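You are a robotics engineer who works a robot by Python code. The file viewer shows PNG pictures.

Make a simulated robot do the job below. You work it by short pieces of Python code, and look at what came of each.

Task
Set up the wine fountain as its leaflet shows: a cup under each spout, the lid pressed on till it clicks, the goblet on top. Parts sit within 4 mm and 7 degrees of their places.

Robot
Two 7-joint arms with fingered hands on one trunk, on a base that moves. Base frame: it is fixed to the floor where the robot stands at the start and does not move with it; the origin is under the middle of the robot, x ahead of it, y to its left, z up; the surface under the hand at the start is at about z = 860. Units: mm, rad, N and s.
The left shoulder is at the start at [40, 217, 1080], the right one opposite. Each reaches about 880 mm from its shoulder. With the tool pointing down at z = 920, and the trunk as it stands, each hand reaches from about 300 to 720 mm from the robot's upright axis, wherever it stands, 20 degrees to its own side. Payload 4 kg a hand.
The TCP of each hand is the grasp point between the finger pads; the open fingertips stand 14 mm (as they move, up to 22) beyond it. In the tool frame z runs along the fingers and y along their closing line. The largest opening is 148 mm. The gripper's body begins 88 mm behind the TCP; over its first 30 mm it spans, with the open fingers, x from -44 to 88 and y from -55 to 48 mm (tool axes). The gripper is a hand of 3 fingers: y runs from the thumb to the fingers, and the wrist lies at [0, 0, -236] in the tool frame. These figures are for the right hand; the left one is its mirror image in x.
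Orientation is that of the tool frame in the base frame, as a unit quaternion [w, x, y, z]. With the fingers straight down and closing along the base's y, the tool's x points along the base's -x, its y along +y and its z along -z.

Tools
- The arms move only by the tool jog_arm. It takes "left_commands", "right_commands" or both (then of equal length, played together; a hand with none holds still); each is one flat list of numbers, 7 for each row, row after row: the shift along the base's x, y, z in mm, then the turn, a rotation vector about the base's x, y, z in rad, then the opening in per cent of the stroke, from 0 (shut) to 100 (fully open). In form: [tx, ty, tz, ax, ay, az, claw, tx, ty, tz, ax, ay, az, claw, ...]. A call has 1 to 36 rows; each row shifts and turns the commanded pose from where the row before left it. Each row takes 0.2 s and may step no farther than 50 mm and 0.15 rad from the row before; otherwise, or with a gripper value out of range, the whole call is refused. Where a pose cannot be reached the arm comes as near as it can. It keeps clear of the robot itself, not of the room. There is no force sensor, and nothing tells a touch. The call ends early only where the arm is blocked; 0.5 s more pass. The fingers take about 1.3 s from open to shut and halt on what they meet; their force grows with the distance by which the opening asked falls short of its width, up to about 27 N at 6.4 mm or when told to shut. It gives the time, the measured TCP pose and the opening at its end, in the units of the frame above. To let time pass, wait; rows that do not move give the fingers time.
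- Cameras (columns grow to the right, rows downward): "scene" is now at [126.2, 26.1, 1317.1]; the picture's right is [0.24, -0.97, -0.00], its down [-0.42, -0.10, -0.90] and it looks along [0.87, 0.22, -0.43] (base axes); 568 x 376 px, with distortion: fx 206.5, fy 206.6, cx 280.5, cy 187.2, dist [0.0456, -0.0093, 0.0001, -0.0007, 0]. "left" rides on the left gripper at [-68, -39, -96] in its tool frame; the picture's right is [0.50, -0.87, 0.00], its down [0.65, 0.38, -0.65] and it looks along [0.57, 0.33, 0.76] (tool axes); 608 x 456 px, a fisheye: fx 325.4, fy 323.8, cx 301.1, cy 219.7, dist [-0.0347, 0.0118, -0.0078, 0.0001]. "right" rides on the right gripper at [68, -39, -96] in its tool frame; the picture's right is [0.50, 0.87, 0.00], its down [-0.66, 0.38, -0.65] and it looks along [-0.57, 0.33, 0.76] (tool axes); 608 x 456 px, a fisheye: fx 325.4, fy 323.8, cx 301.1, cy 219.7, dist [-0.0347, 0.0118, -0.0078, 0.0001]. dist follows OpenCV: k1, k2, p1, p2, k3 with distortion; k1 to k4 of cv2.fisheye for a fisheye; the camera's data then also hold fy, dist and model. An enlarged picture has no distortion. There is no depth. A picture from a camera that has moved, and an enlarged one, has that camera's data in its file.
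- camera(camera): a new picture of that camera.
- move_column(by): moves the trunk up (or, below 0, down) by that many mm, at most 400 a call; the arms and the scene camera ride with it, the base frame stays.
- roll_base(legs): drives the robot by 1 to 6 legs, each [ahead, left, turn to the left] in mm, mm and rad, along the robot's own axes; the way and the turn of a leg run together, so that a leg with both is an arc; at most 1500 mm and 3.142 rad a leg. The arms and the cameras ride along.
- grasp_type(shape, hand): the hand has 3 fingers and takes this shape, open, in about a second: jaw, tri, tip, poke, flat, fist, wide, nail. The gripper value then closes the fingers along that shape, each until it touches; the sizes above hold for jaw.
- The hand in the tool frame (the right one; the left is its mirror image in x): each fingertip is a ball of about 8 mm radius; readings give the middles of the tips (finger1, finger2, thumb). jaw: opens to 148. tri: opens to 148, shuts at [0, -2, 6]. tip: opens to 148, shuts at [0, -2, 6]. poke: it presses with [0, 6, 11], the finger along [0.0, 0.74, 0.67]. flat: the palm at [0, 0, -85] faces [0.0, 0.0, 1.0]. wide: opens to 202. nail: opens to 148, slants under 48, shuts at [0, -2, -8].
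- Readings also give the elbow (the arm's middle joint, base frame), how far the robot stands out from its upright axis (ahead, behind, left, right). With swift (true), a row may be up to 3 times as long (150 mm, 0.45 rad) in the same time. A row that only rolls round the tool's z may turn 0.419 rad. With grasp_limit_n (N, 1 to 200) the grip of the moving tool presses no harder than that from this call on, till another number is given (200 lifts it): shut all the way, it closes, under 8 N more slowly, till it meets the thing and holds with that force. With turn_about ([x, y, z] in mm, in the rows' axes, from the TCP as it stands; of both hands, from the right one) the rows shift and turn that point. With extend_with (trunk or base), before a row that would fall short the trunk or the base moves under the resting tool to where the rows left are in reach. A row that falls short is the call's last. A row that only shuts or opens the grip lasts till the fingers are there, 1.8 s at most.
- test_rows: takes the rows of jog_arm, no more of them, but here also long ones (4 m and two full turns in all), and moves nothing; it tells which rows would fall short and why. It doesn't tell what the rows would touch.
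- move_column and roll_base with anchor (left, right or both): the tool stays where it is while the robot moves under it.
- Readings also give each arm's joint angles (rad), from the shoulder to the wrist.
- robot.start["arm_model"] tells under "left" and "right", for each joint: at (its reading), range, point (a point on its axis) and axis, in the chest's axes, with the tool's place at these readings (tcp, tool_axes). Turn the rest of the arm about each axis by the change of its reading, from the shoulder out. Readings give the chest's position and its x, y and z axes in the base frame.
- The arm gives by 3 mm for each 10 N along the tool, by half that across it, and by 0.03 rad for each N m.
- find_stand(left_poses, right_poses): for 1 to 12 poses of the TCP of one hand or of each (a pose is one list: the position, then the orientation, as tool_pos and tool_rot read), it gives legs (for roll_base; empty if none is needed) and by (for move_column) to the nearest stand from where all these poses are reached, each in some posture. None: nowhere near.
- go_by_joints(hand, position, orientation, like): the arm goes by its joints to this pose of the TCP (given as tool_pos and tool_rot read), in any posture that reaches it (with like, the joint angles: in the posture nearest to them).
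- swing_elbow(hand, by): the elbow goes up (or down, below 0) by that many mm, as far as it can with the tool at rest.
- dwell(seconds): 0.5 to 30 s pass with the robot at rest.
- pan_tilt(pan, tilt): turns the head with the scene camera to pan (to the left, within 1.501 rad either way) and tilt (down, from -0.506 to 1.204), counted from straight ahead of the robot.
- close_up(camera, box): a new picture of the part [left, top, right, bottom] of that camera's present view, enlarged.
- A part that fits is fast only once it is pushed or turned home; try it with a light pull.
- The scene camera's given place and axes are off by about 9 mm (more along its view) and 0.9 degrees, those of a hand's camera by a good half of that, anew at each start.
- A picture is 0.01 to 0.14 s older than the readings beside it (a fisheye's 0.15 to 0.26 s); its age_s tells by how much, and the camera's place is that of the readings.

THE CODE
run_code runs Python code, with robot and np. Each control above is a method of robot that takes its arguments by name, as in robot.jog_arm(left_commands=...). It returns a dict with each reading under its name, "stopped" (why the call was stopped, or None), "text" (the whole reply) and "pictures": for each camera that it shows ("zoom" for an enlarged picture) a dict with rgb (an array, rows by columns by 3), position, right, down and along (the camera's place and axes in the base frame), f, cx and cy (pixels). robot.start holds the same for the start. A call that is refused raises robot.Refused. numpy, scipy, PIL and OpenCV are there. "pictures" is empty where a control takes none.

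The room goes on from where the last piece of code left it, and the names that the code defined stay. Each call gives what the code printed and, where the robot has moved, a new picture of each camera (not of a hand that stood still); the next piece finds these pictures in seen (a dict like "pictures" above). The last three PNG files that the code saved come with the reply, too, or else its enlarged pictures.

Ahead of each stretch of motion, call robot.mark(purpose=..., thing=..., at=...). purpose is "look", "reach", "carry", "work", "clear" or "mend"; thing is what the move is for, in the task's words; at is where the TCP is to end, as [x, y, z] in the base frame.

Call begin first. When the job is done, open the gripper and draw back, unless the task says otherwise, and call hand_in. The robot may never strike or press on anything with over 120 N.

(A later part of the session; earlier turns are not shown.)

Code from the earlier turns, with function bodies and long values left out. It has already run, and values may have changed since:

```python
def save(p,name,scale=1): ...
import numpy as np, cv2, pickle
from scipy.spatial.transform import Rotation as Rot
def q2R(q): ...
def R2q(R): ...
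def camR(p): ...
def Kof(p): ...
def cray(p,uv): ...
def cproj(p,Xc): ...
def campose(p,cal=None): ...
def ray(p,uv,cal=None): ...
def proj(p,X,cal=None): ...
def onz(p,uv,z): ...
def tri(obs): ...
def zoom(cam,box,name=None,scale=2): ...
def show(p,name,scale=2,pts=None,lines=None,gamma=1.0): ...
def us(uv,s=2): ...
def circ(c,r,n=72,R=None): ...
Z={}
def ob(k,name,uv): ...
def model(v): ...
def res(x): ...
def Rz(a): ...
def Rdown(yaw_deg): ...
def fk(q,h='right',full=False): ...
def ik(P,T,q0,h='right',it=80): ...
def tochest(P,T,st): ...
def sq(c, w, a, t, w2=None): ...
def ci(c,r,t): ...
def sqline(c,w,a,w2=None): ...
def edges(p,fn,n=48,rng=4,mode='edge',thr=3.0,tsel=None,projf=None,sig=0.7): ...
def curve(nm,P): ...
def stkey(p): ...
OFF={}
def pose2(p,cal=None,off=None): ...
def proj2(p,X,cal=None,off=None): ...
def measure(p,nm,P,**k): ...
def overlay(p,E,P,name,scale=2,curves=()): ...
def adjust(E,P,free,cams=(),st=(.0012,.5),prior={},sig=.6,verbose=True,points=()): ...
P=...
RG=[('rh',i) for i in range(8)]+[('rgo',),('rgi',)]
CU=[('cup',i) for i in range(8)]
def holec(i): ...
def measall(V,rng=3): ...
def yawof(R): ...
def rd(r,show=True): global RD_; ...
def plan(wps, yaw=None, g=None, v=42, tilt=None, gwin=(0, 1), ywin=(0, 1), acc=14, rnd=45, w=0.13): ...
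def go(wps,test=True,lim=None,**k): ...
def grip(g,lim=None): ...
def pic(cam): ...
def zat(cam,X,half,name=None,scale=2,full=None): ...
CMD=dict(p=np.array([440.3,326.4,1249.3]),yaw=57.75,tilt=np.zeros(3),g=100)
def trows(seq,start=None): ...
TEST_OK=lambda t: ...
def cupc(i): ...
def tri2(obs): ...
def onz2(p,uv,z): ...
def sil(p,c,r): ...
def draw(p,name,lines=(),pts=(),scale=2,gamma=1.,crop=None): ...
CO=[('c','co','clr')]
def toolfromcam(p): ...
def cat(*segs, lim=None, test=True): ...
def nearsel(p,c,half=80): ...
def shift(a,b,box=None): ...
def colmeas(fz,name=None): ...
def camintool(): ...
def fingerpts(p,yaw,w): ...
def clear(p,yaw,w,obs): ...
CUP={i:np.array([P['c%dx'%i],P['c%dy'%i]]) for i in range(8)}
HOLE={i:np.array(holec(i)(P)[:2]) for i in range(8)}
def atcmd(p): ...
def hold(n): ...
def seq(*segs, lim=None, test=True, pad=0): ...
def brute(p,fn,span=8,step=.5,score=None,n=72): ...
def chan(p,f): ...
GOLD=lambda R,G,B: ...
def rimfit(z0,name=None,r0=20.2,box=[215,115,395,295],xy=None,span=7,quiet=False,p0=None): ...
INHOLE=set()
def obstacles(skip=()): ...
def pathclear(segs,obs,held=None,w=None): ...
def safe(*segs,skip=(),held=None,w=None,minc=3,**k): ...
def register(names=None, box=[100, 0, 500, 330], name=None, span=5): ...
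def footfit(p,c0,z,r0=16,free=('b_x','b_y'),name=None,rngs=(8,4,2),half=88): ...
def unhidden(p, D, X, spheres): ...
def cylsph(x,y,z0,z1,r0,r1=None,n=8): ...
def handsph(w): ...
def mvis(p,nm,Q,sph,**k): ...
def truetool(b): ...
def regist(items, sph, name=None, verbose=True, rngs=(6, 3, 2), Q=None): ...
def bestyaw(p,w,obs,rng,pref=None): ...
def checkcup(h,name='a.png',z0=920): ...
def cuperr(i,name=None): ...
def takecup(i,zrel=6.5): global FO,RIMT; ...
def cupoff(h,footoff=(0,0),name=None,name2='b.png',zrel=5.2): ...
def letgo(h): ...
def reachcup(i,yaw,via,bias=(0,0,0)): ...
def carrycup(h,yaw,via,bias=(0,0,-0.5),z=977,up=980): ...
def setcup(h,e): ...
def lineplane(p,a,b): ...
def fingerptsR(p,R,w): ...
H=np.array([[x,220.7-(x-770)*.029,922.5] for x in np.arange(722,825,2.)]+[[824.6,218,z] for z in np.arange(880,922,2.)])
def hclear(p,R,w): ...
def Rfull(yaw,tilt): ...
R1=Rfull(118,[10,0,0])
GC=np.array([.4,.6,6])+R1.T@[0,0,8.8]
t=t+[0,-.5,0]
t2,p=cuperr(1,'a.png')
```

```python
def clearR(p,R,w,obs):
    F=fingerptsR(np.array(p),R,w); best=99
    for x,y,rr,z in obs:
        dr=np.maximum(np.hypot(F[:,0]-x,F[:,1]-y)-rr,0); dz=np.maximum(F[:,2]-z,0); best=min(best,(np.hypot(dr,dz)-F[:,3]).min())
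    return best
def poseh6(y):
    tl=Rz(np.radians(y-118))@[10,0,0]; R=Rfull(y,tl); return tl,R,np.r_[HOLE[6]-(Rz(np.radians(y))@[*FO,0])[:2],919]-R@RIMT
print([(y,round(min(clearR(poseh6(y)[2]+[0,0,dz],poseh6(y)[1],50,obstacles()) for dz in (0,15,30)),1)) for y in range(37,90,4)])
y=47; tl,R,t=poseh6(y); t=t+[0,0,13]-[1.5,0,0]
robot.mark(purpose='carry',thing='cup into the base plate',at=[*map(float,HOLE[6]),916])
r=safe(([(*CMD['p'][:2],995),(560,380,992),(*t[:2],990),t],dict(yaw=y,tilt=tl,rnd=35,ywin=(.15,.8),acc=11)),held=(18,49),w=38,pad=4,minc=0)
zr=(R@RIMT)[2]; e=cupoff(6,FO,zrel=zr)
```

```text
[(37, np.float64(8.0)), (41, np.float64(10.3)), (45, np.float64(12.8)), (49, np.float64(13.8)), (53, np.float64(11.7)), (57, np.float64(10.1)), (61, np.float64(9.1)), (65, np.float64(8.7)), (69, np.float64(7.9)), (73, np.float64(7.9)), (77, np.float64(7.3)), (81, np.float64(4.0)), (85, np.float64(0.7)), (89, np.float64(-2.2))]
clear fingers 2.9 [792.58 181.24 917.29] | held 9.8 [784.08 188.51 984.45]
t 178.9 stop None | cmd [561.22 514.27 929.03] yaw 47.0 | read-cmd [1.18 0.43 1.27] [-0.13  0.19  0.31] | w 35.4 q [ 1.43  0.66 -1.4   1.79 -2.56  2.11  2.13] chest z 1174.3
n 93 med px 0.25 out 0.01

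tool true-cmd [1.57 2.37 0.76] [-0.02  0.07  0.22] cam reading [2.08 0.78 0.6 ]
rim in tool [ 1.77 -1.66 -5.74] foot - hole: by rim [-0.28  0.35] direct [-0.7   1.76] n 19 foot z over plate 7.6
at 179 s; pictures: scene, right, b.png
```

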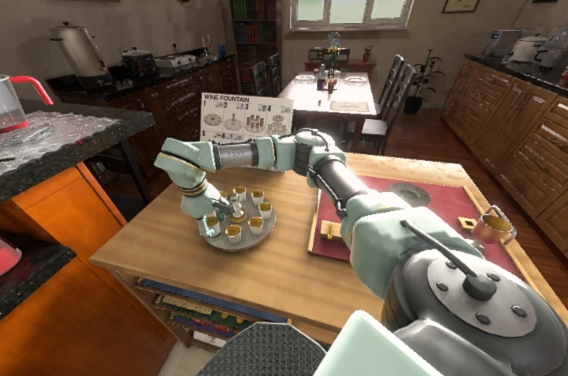

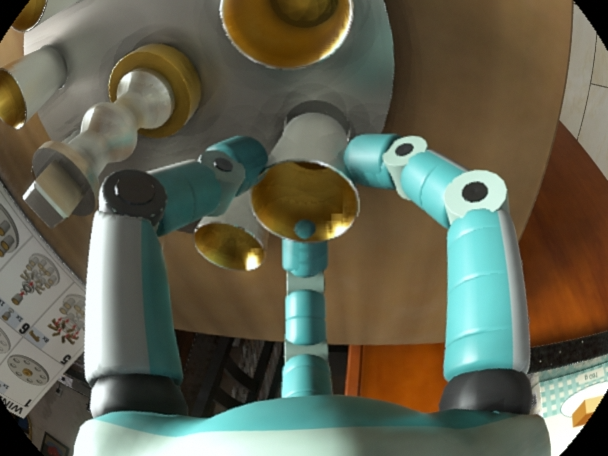

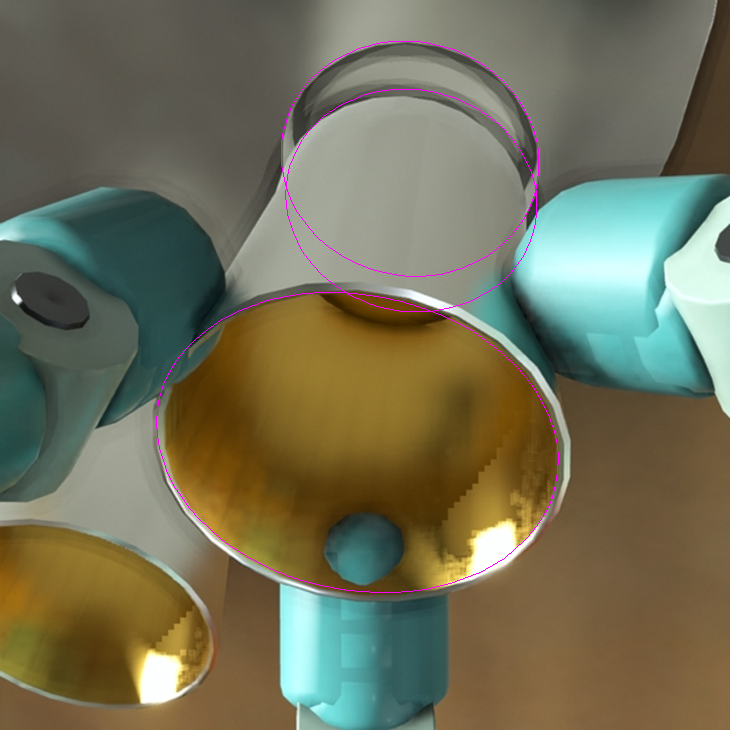

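```python
_curve=curve
def curve(nm,P):
    if nm[0]=='f': return lambda t:nm[1](P,t)
    return _curve(nm,P)
def bodyR(Q,k): return cv2.Rodrigues(np.array([Q[k+'_tx'],Q[k+'_ty'],0.]))[0]
def bodyc(k,r,dz):
    return ('f',lambda Q,t:ci([0,0,Q[dz] if isinstance(dz,str) else dz],Q[r] if isinstance(r,str) else r,t)@bodyR(Q,k).T+[Q[k+'_x'],Q[k+'_y'],Q[k+'_z']])
RIM=bodyc('k',20.2,0); FOOT=bodyc('k',16.5,-50)
def cuppose(h,Q,name='b.png'):
    b=atcmd(zoom('right',[60,0,540,330])); n=atcmd(zoom('right',[215,85,395,265])); c=CMD['p']; g=chan(n,GOLD)
    sph=np.concatenate([handsph(36),cylsph(c[0],c[1],c[2]-43,c[2]+4,18,23.5),cylsph(P['pl_x'],P['pl_y'],893,975,18)]+[cylsph(*HOLE[j],878,916,18,22) for j in INHOLE])
    pt,Rt,E=regist([(b,[('hole',i) for i in range(8) if i not in INHOLE]+[('plrim',),('boss',)],0)],sph,None)
    if 'rel' in Q: Q['k_x'],Q['k_y'],Q['k_z']=pt+Rt@Q['rel']
    for rg in (12,7,4,2):
        E=[(g,RIM,measure(g,RIM,Q,rng=rg,n=120,mode='+',thr=10)),(n,FOOT,measure(n,FOOT,Q,rng=rg,n=144,mode='+',thr=8,tsel=nearsel(n,c,70)))]
        adjust(E,Q,['k_x','k_y','k_z','k_tx','k_ty'],st=None,verbose=0,sig=2 if rg>5 else 1)
    rim=np.array([Q['k_x'],Q['k_y'],Q['k_z']]); f=rim+bodyR(Q,'k')@[0,0,-50]; Q['rel']=Rt.T@(rim-pt)
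    print('rel',Q['rel'],'lean deg',np.degrees([Q['k_tx'],Q['k_ty']]),'foot-hole',f[:2]-HOLE[h],'over %.1f'%(f[2]-P['pl_z']))
    overlay(n,[(n,e_[1],e_[2]) for e_ in E],Q|P,name,1.2,[('hole',h)]); return np.r_[f[:2]-HOLE[h],f[2]-P['pl_z']]
Qc=dict(k_x=0,k_y=0,k_z=0,k_tx=0.,k_ty=0.,rel=RIMT+[0,0,-.5])
e=cuppose(6,Qc)
```

```text
n 93 med px 0.24 out 0.01

tool true-cmd [1.59 2.33 0.83] [-0.02  0.07  0.2 ] cam reading [2.08 0.78 0.6 ]
rel [ 0.28 -0.35 -3.19] lean deg [ 2.06 -2.01] foot-hole [1.12 3.17] over 6.6
at 179 s; pictures: b.png
```

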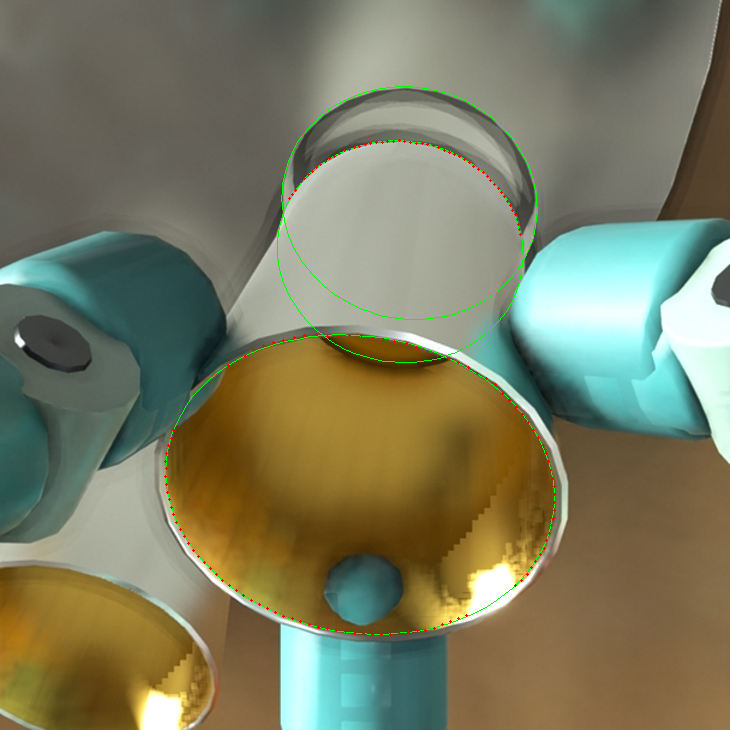

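```python
tl=np.degrees((Rot.from_rotvec([-Qc['k_tx'],-Qc['k_ty'],0])*Rot.from_rotvec(np.radians(CMD['tilt']))).as_rotvec())
r=seq(([CMD['p']+[.5,-1.5,-4.2]],dict(v=3,acc=3,tilt=tl)),pad=2)
Qc.update(k_tx=0.,k_ty=0.); e=cuppose(6,Qc)
```

```text
t 180.0 stop None | cmd [561.72 512.77 924.83] yaw 47.0 | read-cmd [-0.02  0.03 -0.93] [-0.21  0.24  0.25] | w 35.7 q [ 1.43  0.66 -1.41  1.75 -2.52  2.12  2.09] chest z 1174.4
n 67 med px 0.26 out 0.0

tool true-cmd [2.28 1.31 0.35] [ 0.04 -0.05  0.  ] cam reading [ 1.29 -0.38  0.75]
rel [-0.4  -0.21 -3.25] lean deg [-0.96  0.42] foot-hole [ 0.64 -1.28] over 2.0
at 180 s; pictures: scene, right, b.png
```

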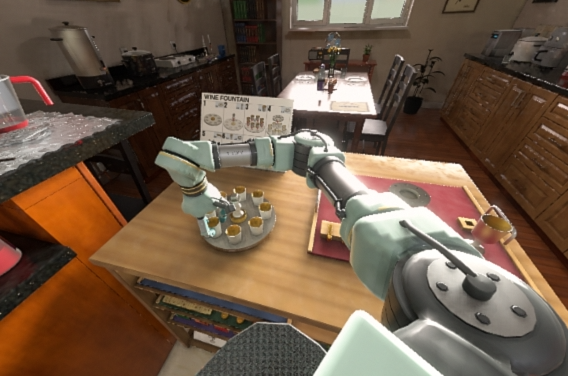

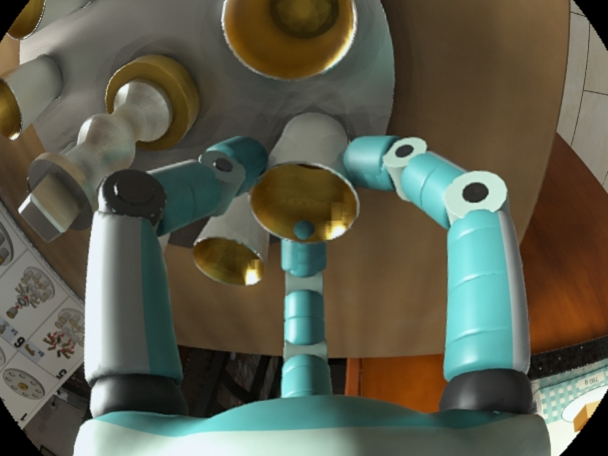

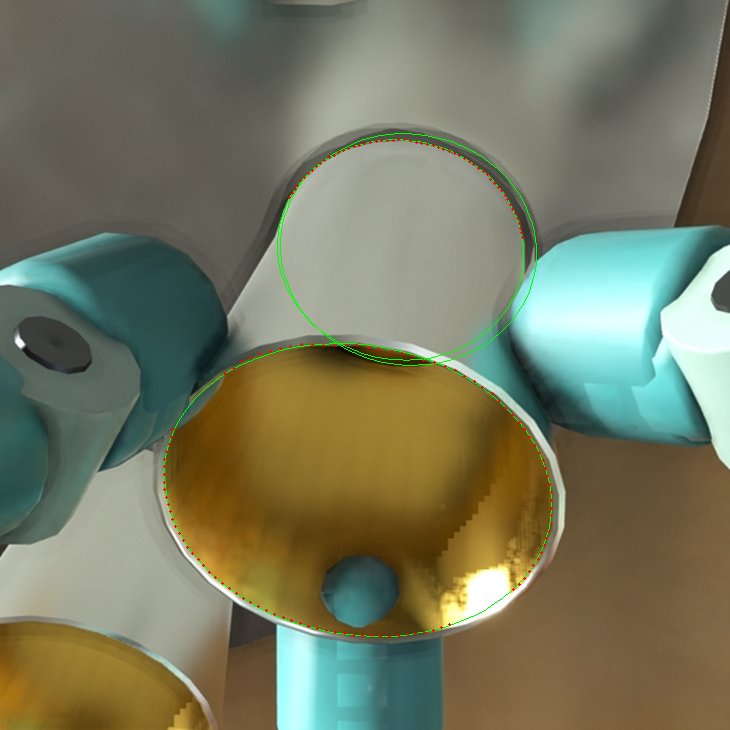

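```python
r=seq(([CMD['p']+[-.6,1.1,-.5]],dict(v=3,acc=3)),([CMD['p']+[-.6,1.1,-9.3]],dict(v=4,acc=3)))
d,_=rimfit(919,'a.png',xy=HOLE[6],quiet=True,span=4); print(d); s=zat('scene',[*HOLE[6],890],28,'b.png',1.6)
```

```text
t 181.7 stop None | cmd [561.12 513.87 915.53] yaw 47.0 | read-cmd [ 1.58  0.03 -0.23] [-0.21  0.24  0.25] | w 36.0 q [ 1.41  0.66 -1.41  1.74 -2.53  2.1   2.1 ] chest z 1174.4
[-0.31  0.21  3.36]
at 182 s; pictures: scene, right, a.png, b.png
```

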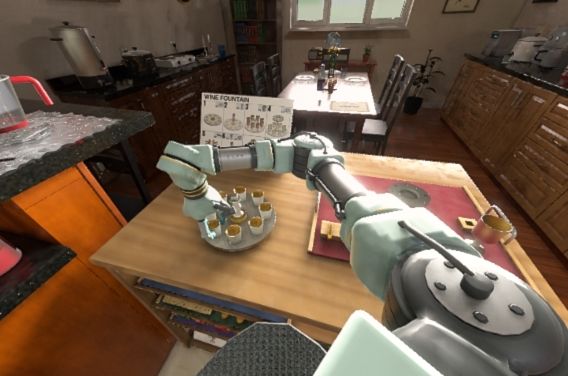

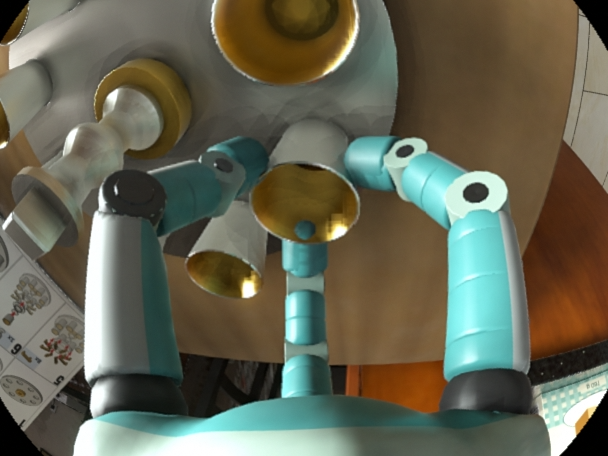

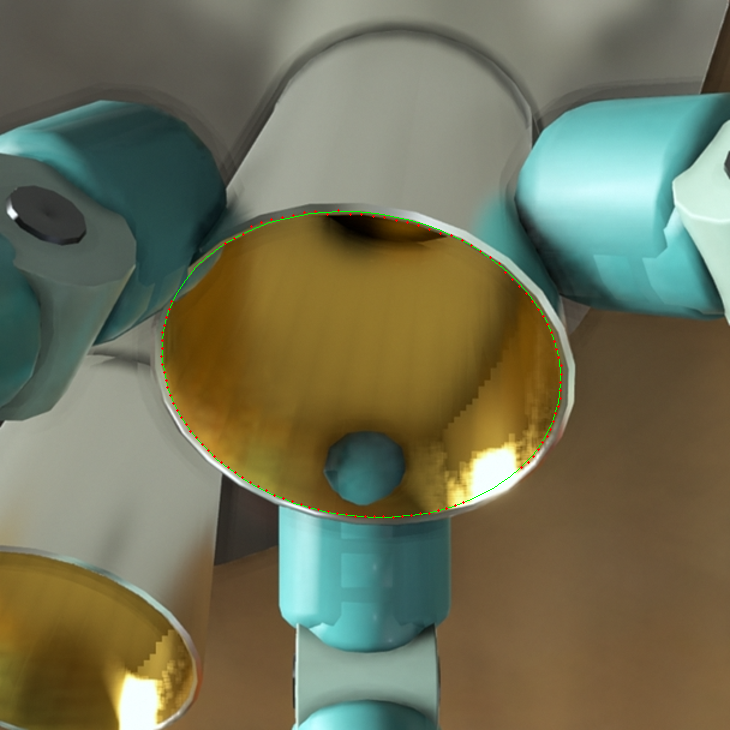

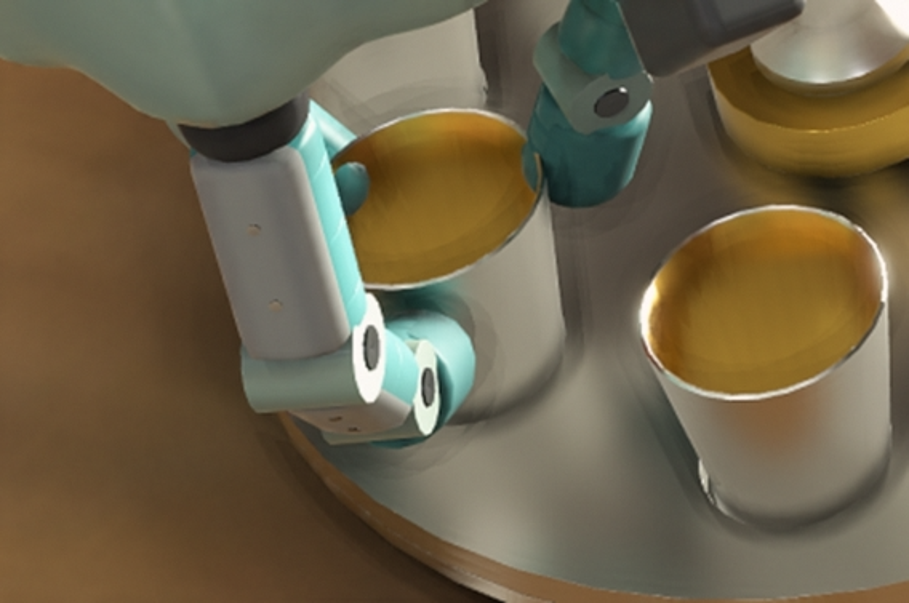

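```python
robot.mark(purpose='clear',thing='cup',at=[561,514,960])
r=seq(('g',34),([CMD['p']+[0,0,45]],dict(v=20,acc=10))); INHOLE.add(6)
Z['colA']=atcmd(zoom('right',[0,20,240,260]))
robot.mark(purpose='reach',thing='ring (distributor)',at=[845.5,-83.6,901])
FIX=[(674,-212,32,974),(900,140,45,897),(641.3,470.2,17,962),(641.3,470.2,13,974)]+[(x,220.7-(x-770)*.029,4,926.5) for x in range(722,825,5)]
r=safe(([(*CMD['p'][:2],990),(560,370,990),(800,0,985),(845,-82,975),(845,-82,930)],dict(yaw=60,tilt=[0,0,0],g=98,rnd=40,gwin=(.35,.8),ywin=(.1,.8),acc=11)),pad=4)
Z['s_all']=zat('scene',[641,470,915],50,'a.png',2)
def ringfit(Q,name=None,free=('rg_x','rg_y','rg_z','rg_a'),p=None,rngs=(8,4,2),w=130):
    p=p or atcmd(zoom('right',[115,0,495,380])); sph=handsph(w)
    for rg in rngs:
        E=[(p,nm,mvis(p,nm,Q,sph,rng=min(rg,4) if nm[0]=='rh' else rg,n=24 if nm[0]=='rh' else 120,thr=4)) for nm in (RG if rg<6 else RG[8:])]; E=[e for e in E if len(e[2])]
        adjust(E,Q,[f for f in free if rg<6 or f!='rg_a'],st=None,verbose=rg==rngs[-1])
    if name: overlay(p,E,Q,name,1.6)
    return p
Qr=dict(P); p=ringfit(Qr,'b.png',w=145)
```

```text
t 184.4 stop None | cmd [561.12 513.87 960.53] yaw 47.0 | read-cmd [ 1.28 -2.27 -0.33] [-0.21  0.24  0.25] | w 49.3 q [ 1.51  0.66 -1.41  1.75 -2.48  2.17  2.06] chest z 1174.3
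clear fingers 21.5 [561.12 513.87 962.09] | held 99.0 None
t 190.3 stop None | cmd [845. -82. 930.] yaw 60.0 | read-cmd [2.1 0.6 0.7] [ 0.   0.  -0.1] | w 145.2 q [ 1.47  1.85 -1.54  1.21 -2.1   1.83  0.32] chest z 1172.1
n 408 med px 0.47 out 0.08
rg_x=842.74(0.02); rg_y=-82.28(0.03); rg_z=901.68(0.05); rg_a=178.40(0.04)
at 190 s; pictures: scene, right, a.png, b.png
```

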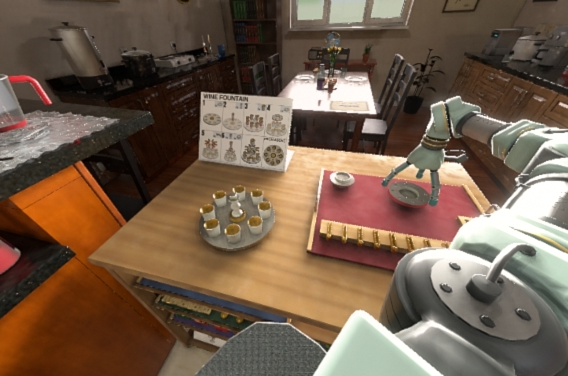

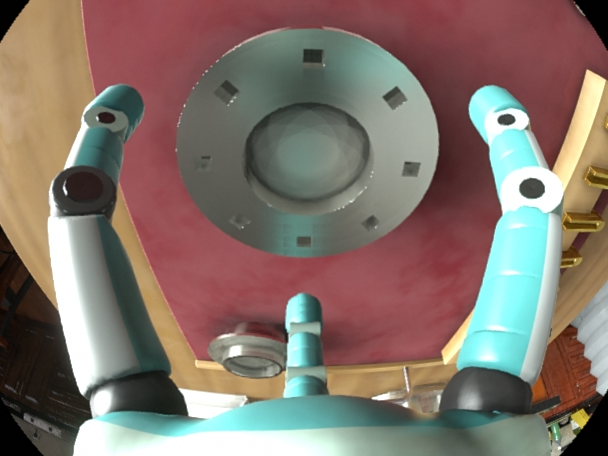

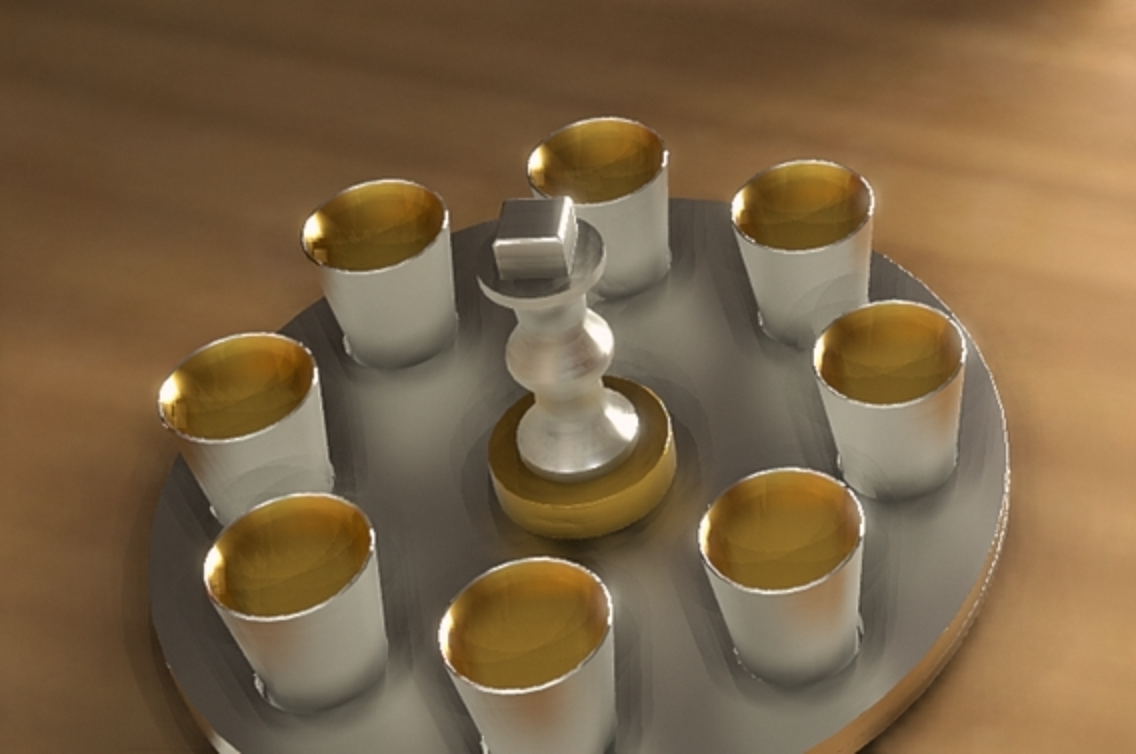

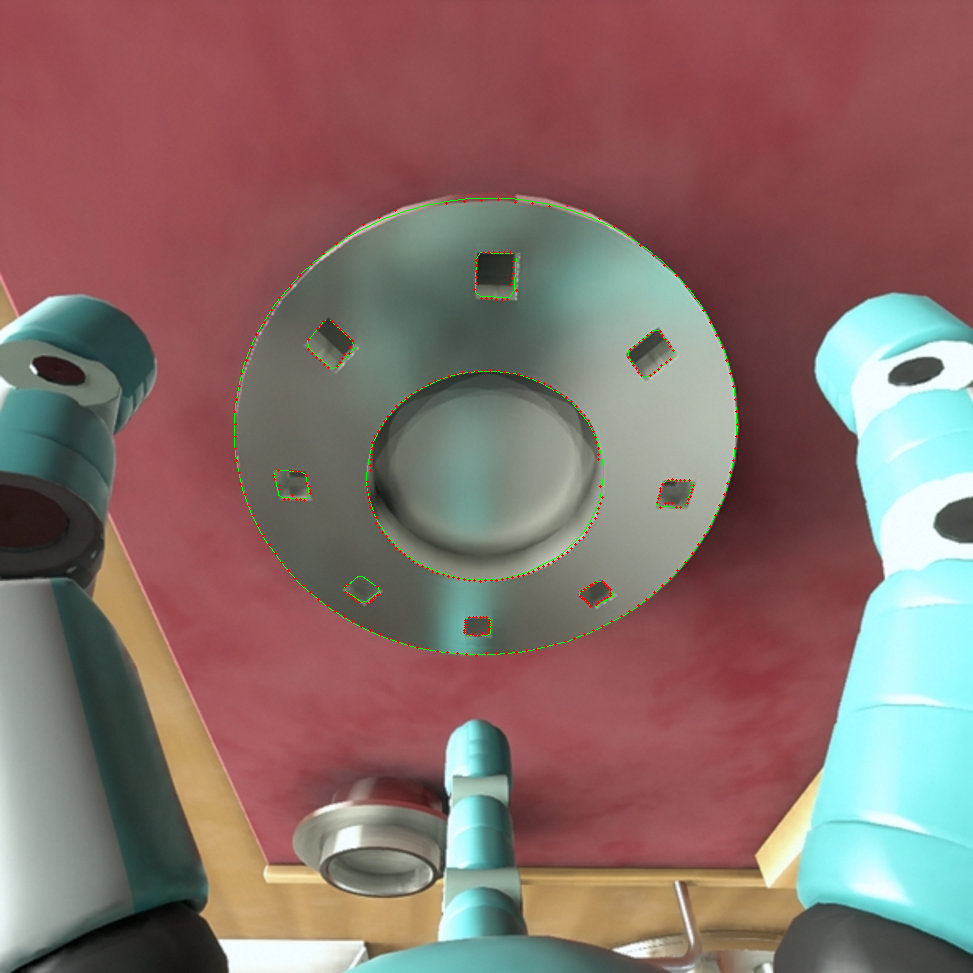

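```python
t=np.array([Qr['rg_x'],Qr['rg_y'],Qr['rg_z']-.3])
r=seq(([(*t[:2],920),t],dict(v=12,acc=8,g=94)),pad=1)
p=ringfit(Qr,None,w=139); print(np.array([Qr['rg_x'],Qr['rg_y'],Qr['rg_z']])-CMD['p'])
s=zat('scene',[845,-83,890],38,None); draw(s,'a.png',[circ([845.5,-83.6,901.5],63),circ([845.5,-83.6,889.5],63)],scale=1.8)
```

```text
t 191.5 stop None | cmd [842.74 -82.28 901.38] yaw 60.0 | read-cmd [2.56 0.38 0.32] [-0.06  0.1  -0.1 ] | w 139.0 q [ 1.5   1.85 -1.66  1.22 -2.03  1.72  0.37] chest z 1172.1
n 415 med px 0.59 out 0.06
rg_x=843.96(0.02); rg_y=-82.98(0.03); rg_z=899.21(0.04); rg_a=178.44(0.04)
[ 1.22 -0.7  -2.16]
at 191 s; pictures: scene, right, a.png
```

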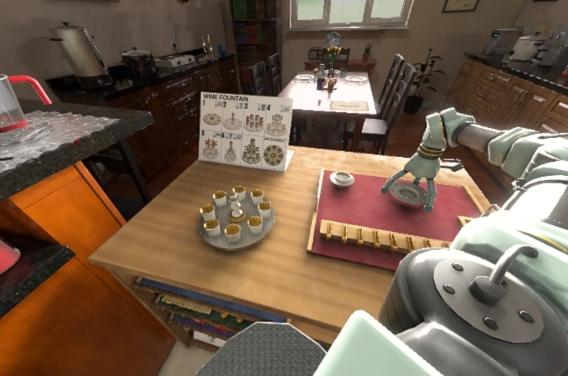

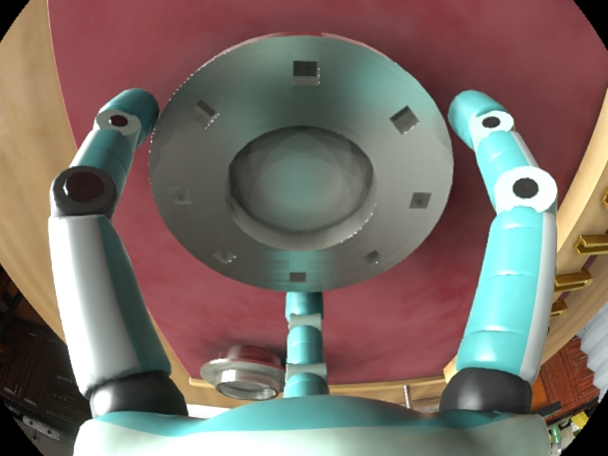

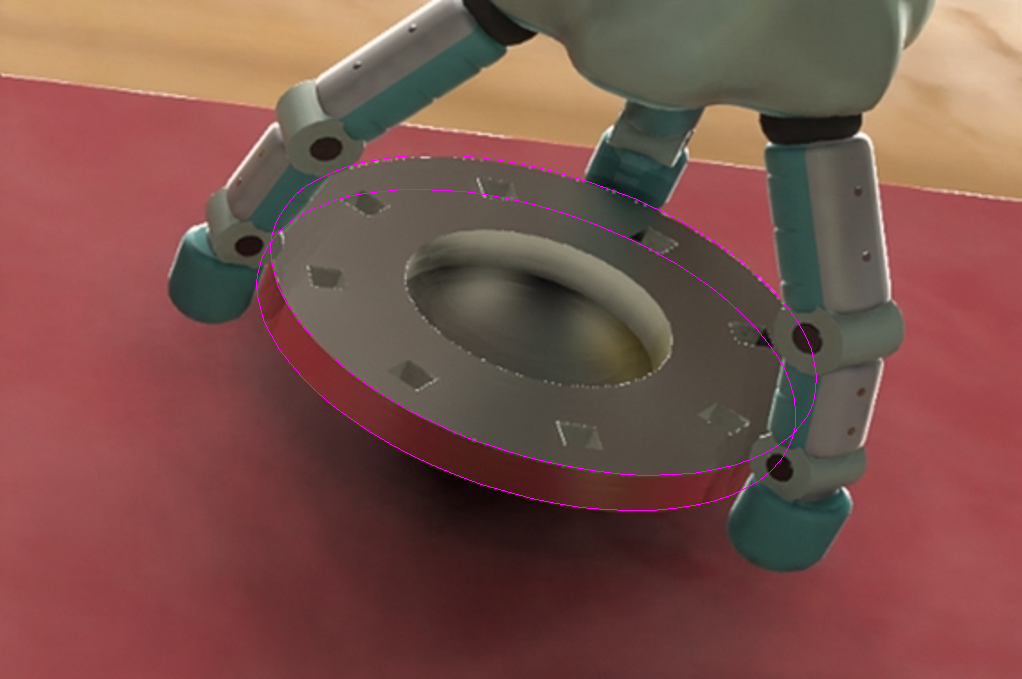

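```python
r=seq(([CMD['p']+[1.0,-.6,-1.5]],dict(v=3,acc=3,g=91)),('g',0),lim=14); print(r['right_fingertips'])
def rgcurves(k='r'):
    T=lambda Q,X:X@bodyR(Q,k).T+[Q[k+'_x'],Q[k+'_y'],Q[k+'_z']]
    L=[('f',lambda Q,t:T(Q,ci([0,0,0],Q['rg_ro'],t)),'o'),('f',lambda Q,t:T(Q,ci([0,0,0],Q['rg_ri'],t)),'i')]
    for i in range(8):
        L.append(('f',lambda Q,t,i=i:T(Q,sq([Q['rg_R']*np.cos(Q[k+'_a']+i*np.pi/4),Q['rg_R']*np.sin(Q[k+'_a']+i*np.pi/4),0],Q['rh_w'],Q[k+'_a']+i*np.pi/4,t)),'h',i))
    return L
RC=rgcurves()
def ringpose(pics,Q,sph,free=('r_x','r_y','r_z','r_a','r_tx','r_ty'),rngs=(6,3,2),name=None,verbose=True,curves=None):
    for rg in rngs:
        E=[(p,nm,mvis(p,nm,Q,sph,rng=min(rg,4) if nm[2]=='h' else rg,n=24 if nm[2]=='h' else 140,thr=4)) for p in pics for nm in (curves or RC)]; E=[e for e in E if len(e[2])]
        adjust(E,Q,list(free),st=None,verbose=verbose and rg==rngs[-1])
    if name: overlay(pics[0],E,Q,name,1.6)
    return E
Qr.update(r_x=CMD['p'][0],r_y=CMD['p'][1],r_z=CMD['p'][2]-1,r_a=Qr['rg_a'],r_tx=0.,r_ty=0.)
p=atcmd(zoom('right',[135,20,475,310])); E=ringpose([p],Qr,handsph(124),name='a.png',rngs=(8,5,3,2))
print(np.degrees([Qr['r_tx'],Qr['r_ty']]),np.array([Qr['r_x'],Qr['r_y'],Qr['r_z']])-CMD['p'])
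Q2=dict(Qr); adjust(E,Q2,['r_x','r_y','r_z','r_a','r_tx','r_ty','rg_ro','rg_ri','rh_w'],st=None)
```

```text
t 193.4 stop None | cmd [843.74 -82.88 899.88] yaw 60.0 | read-cmd [ 0.56 -0.92 -0.58] [ 0.1   0.06 -0.1 ] | w 125.4 q [ 1.5   1.85 -1.67  1.22 -2.02  1.71  0.37] chest z 1172.1
[[56.9, 32.7, 6.8], [-61.1, 35.1, 7.3], [0.2, -68.8, 7.0]]
n 437 med px 0.79 out 0.12
r_x=844.38(0.02); r_y=-81.35(0.02); r_z=901.79(0.04); r_a=178.33(0.03); r_tx=-0.00(0.00); r_ty=-0.00(0.00)
[-0.12 -0.08] [0.64 1.53 1.91]
n 437 med px 0.19 out 0.04
r_x=844.35(0.02); r_y=-81.49(0.03); r_z=902.03(0.04); r_a=178.18(0.03); r_tx=-0.00(0.00); r_ty=-0.00(0.00); rg_ro=62.84(0.03); rg_ri=30.90(0.02); rh_w=8.46(0.03)
at 193 s; pictures: scene, right, a.png
```

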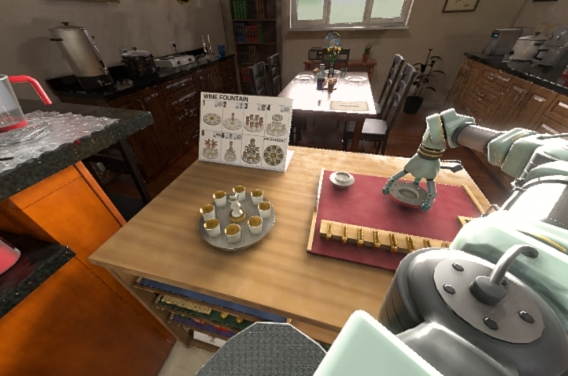

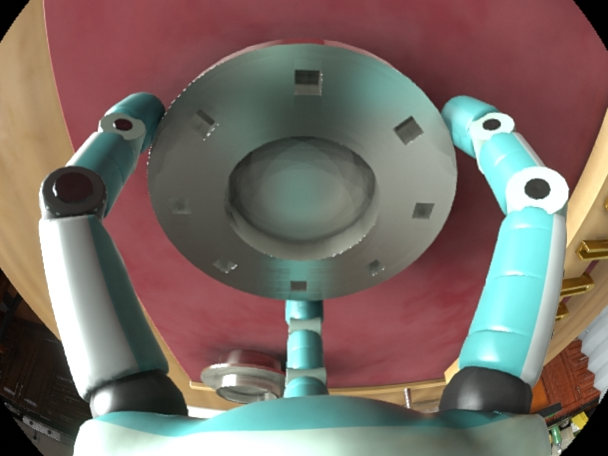

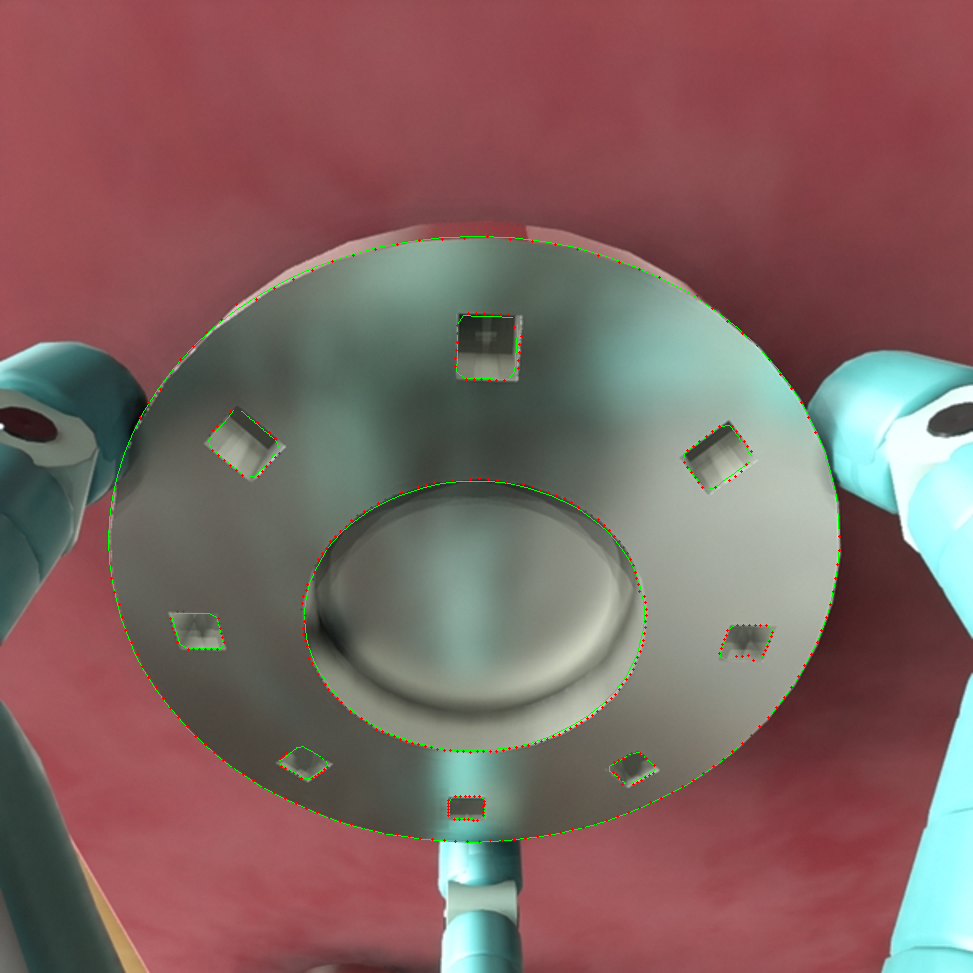

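```python
for Q_ in (P,Qr): Q_.update(rg_ro=62.84,rg_ri=30.9,rh_w=8.46)
Qr.update({k:Q2[k] for k in ['r_x','r_y','r_z','r_a','r_tx','r_ty']})
RREL=CMD['R'].T@(np.array([Qr['r_x'],Qr['r_y'],Qr['r_z']])-CMD['p']); AREL=np.degrees(Qr['r_a'])-CMD['yaw']
P.update(co_x=641.3,co_y=470.2,clr_z=961.1,clr_r=16.9)
for rg in (6,3,2):
    E2=[(Z['r18'],nm,measure(Z['r18'],nm,P,rng=rg,n=48)) for nm in [('hole',i) for i in (0,1,2,3,7)]+[('plrim',),('boss',)]]+[(Z['s_all'],nm,measure(Z['s_all'],nm,P,rng=rg,n=96)) for nm in [('plrim',),('boss',)]]
    adjust(E2,P,[],st=(.002,1.),verbose=0)
for rg in (6,3,2):
    E2=[(Z[k],CO[0],measure(Z[k],CO[0],P,rng=rg,n=96)) for k in ('r17','s_all')]; adjust(E2,P,['co_x','co_y','clr_z'],st=None,verbose=rg==2)
X=onz2(Z['r17'],us([(370,683),(581,745)],1.5),P['clr_z']); d=X[0]-X[1]; print(X.mean(0),np.linalg.norm(d),np.degrees(np.arctan2(d[1],d[0])))
overlay(Z['s_all'],E2,P,'a.png',1.5,[('boss',)])
```

```text
n 101 med px 0.1 out 0.02
co_x=641.35(0.02); co_y=470.05(0.03); clr_z=960.86(0.06)
[643.42 461.27 960.86] 17.84759135393738 15.114666864664661
at 193 s; pictures: a.png
```

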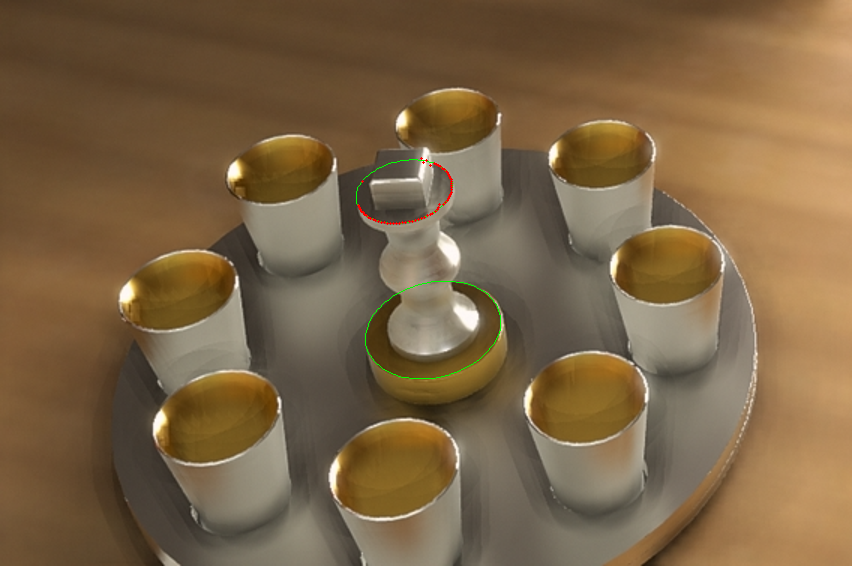

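```python
for i in range(8): P['c%dx'%i],P['c%dy'%i]=HOLE[i]
P['cup_z']=918.7
for rg in (4,2):
    E2=[(Z['s_all'],nm,measure(Z['s_all'],nm,P,rng=rg,n=48)) for nm in CU]; adjust(E2,P,['c%d%s'%(i,a) for i in range(8) for a in 'xy'],st=None,verbose=0)
print([np.array([P['c%dx'%i],P['c%dy'%i]])-HOLE[i] for i in range(8)])
robot.mark(purpose='carry',thing='ring (distributor) onto the column',at=[641,470,992])
y=15.2+180-AREL; t=np.array([641.35,470.05,1012.5])-Rdown(y)@RREL-[1.5,.5,0]
r=safe(([(*CMD['p'][:2],1000),(720,250,1035),(*t[:2],1035),t],dict(yaw=y,rnd=40,ywin=(.15,.8),acc=11)),held=(25,32),w=125,pad=4)
s=zat('scene',[641,470,945],52,'a.png',2); b=atcmd(zoom('right',[60,0,548,330])); show(b,'b.png',1.5)
```

```text
[array([0.26, 0.17]), array([-0.09, -0.91]), array([ 0.82, -0.53]), array([ 0.19, -0.4 ]), array([ 0.79, -0.51]), array([-0.92, -1.15]), array([ 0.25, -1.21]), array([ 0.18, -1.29])]
clear fingers 46.5 [ 660.78  410.76 1034.97] | held 4.3 [ 639.68  468.05 1010.34]
t 199.2 stop None | cmd [ 639.68  468.05 1010.34] yaw 77.0 | read-cmd [ 1.82  0.45 -0.14] [-0.05  0.25  0.16] | w 122.5 q [ 1.58  0.81 -1.31  1.57 -2.42  2.32  1.14] chest z 1165.0
at 199 s; pictures: scene, right, a.png, b.png
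```

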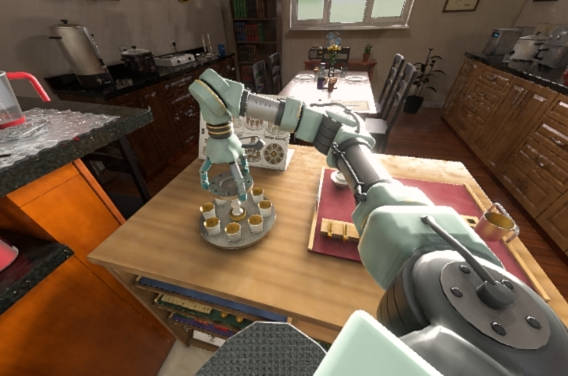

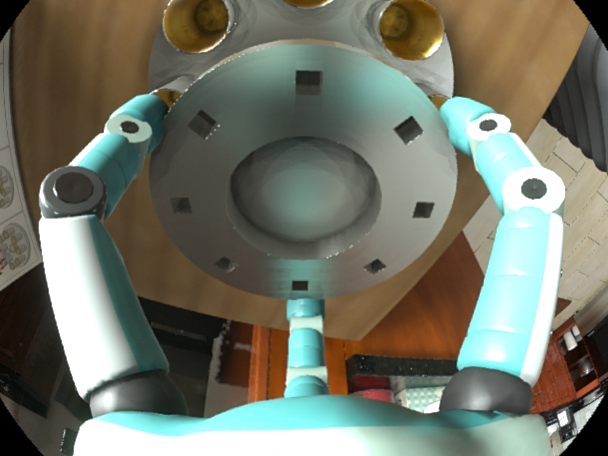

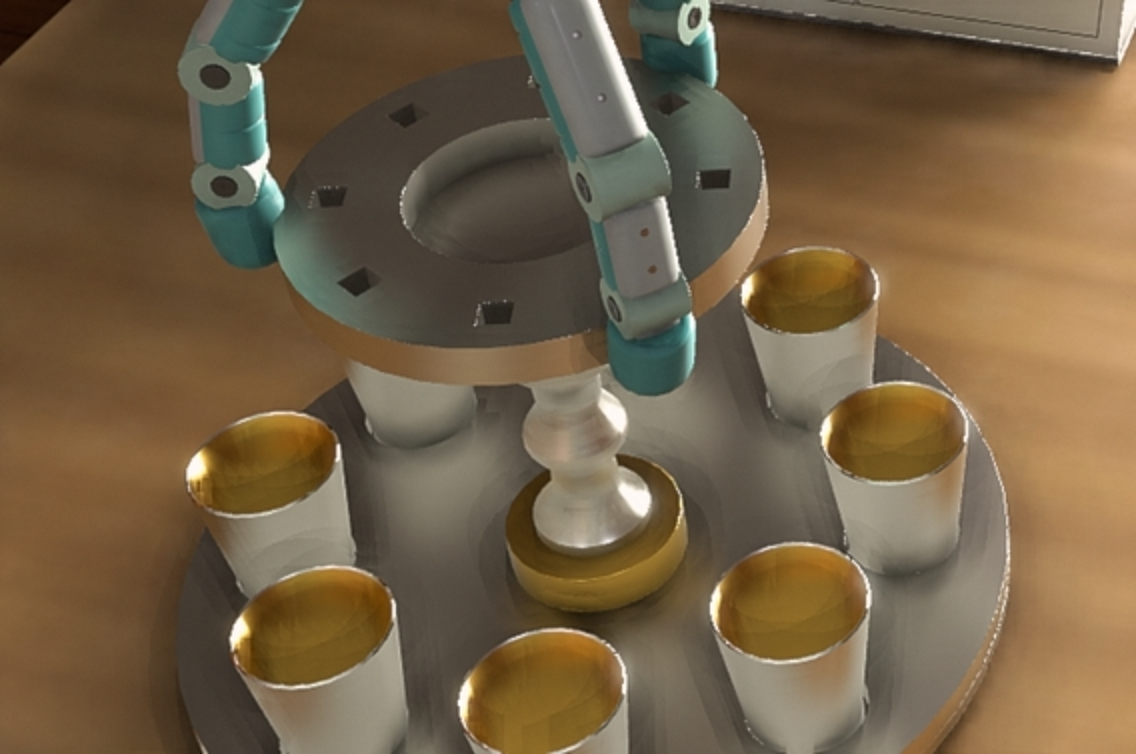

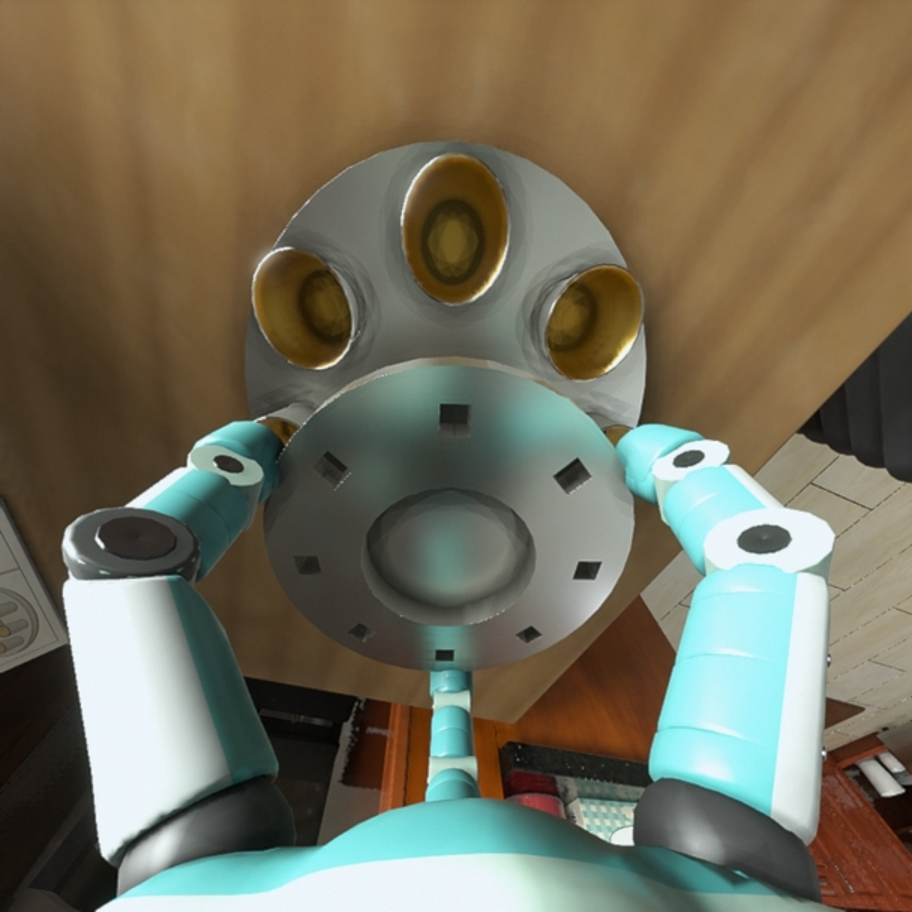

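```python
CUPP={'c%d%s'%(i,a):(P['c%d%s'%(i,a)],.15) for i in range(8) for a in 'xy'}
def ringhover(Q,name='a.png',verbose=True):
    s=zat('scene',[641,470,945],52); b=atcmd(zoom('right',[130,0,480,200])); n=atcmd(zoom('right',[135,20,475,310]))
    OFF[stkey(b)]=np.r_[0,0,0,(toolfromcam(pic('right'))[0]-CMD['p']+np.array(RD_['right_tool_pos'])-CMD['p'])/2]
    pt,Rt=truetool(b); Q['r_x'],Q['r_y'],Q['r_z']=pt+Rt@RREL; Q['r_a']=np.radians(AREL+CMD['yaw'])
    hs=handsph(124); c=[Q['r_x'],Q['r_y']]
    ringsph=np.array([[c[0]+rr*np.cos(a),c[1]+rr*np.sin(a),Q['r_z']-6,9] for rr in (10,22,34,46,57) for a in np.linspace(0,2*np.pi,41)[:-1]])
    cups=np.concatenate([cylsph(*HOLE[j],880,908,18,21) for j in range(8)]); col=cylsph(641.3,470.2,897,970,17)
    for rg in (7,4,2):
        E=[]
        for p in (b,s):
            E+=[(p,nm,mvis(p,nm,Q,np.concatenate([hs,ringsph,col]),rng=rg,n=48,thr=4)) for nm in CU]
            E+=[(p,('plrim',),mvis(p,('plrim',),Q,np.concatenate([hs,ringsph,cups,col]),rng=rg,n=200,thr=4))]
        E+=[(s,('boss',),mvis(s,('boss',),Q,np.concatenate([cups,col]),rng=rg,n=64))]
        E+=[(p,nm,mvis(p,nm,Q,hs,rng=min(rg,4) if nm[2]=='h' else rg,n=(24 if p is n else 12) if nm[2]=='h' else 120,thr=4)) for p in (n,s) for nm in RC]; E=[e for e in E if len(e[2])]
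        adjust(E,Q,['r_x','r_y','r_z','r_a','r_tx','r_ty'],st=(.002,2.),verbose=verbose and rg==2)
    pt,Rt=truetool(b); c=np.array([Q['r_x'],Q['r_y'],Q['r_z']]); hub=c+bodyR(Q,'r')@[0,0,-33]
    print('true-cmd',pt-CMD['p'],'in tool',Rt.T@(c-pt),'lean',np.degrees([Q['r_tx'],Q['r_ty']]),'hub - peg',hub-[641.35,470.05,973])
    if name: overlay(s,E,Q,name,1.8); overlay(b,E,Q,'b.png',1.3)
    return hub-[641.35,470.05,973]
Qr.update({k:P[k] for k in CUPP}); Qr['cup_z']=P['cup_z']
e=ringhover(Qr)
```

```text
n 1182 med px 0.25 out 0.03
r_x=641.41(0.08); r_y=471.03(0.08); r_z=1012.34(0.08); r_a=195.56(0.04); r_tx=-0.00(0.00); r_ty=0.00(0.00)
true-cmd [2.11 1.31 0.43] in tool [-1.55  0.76 -1.56] lean [-0.07  0.08] hub - peg [0.01 0.94 6.34]
at 199 s; pictures: a.png, b.png
```

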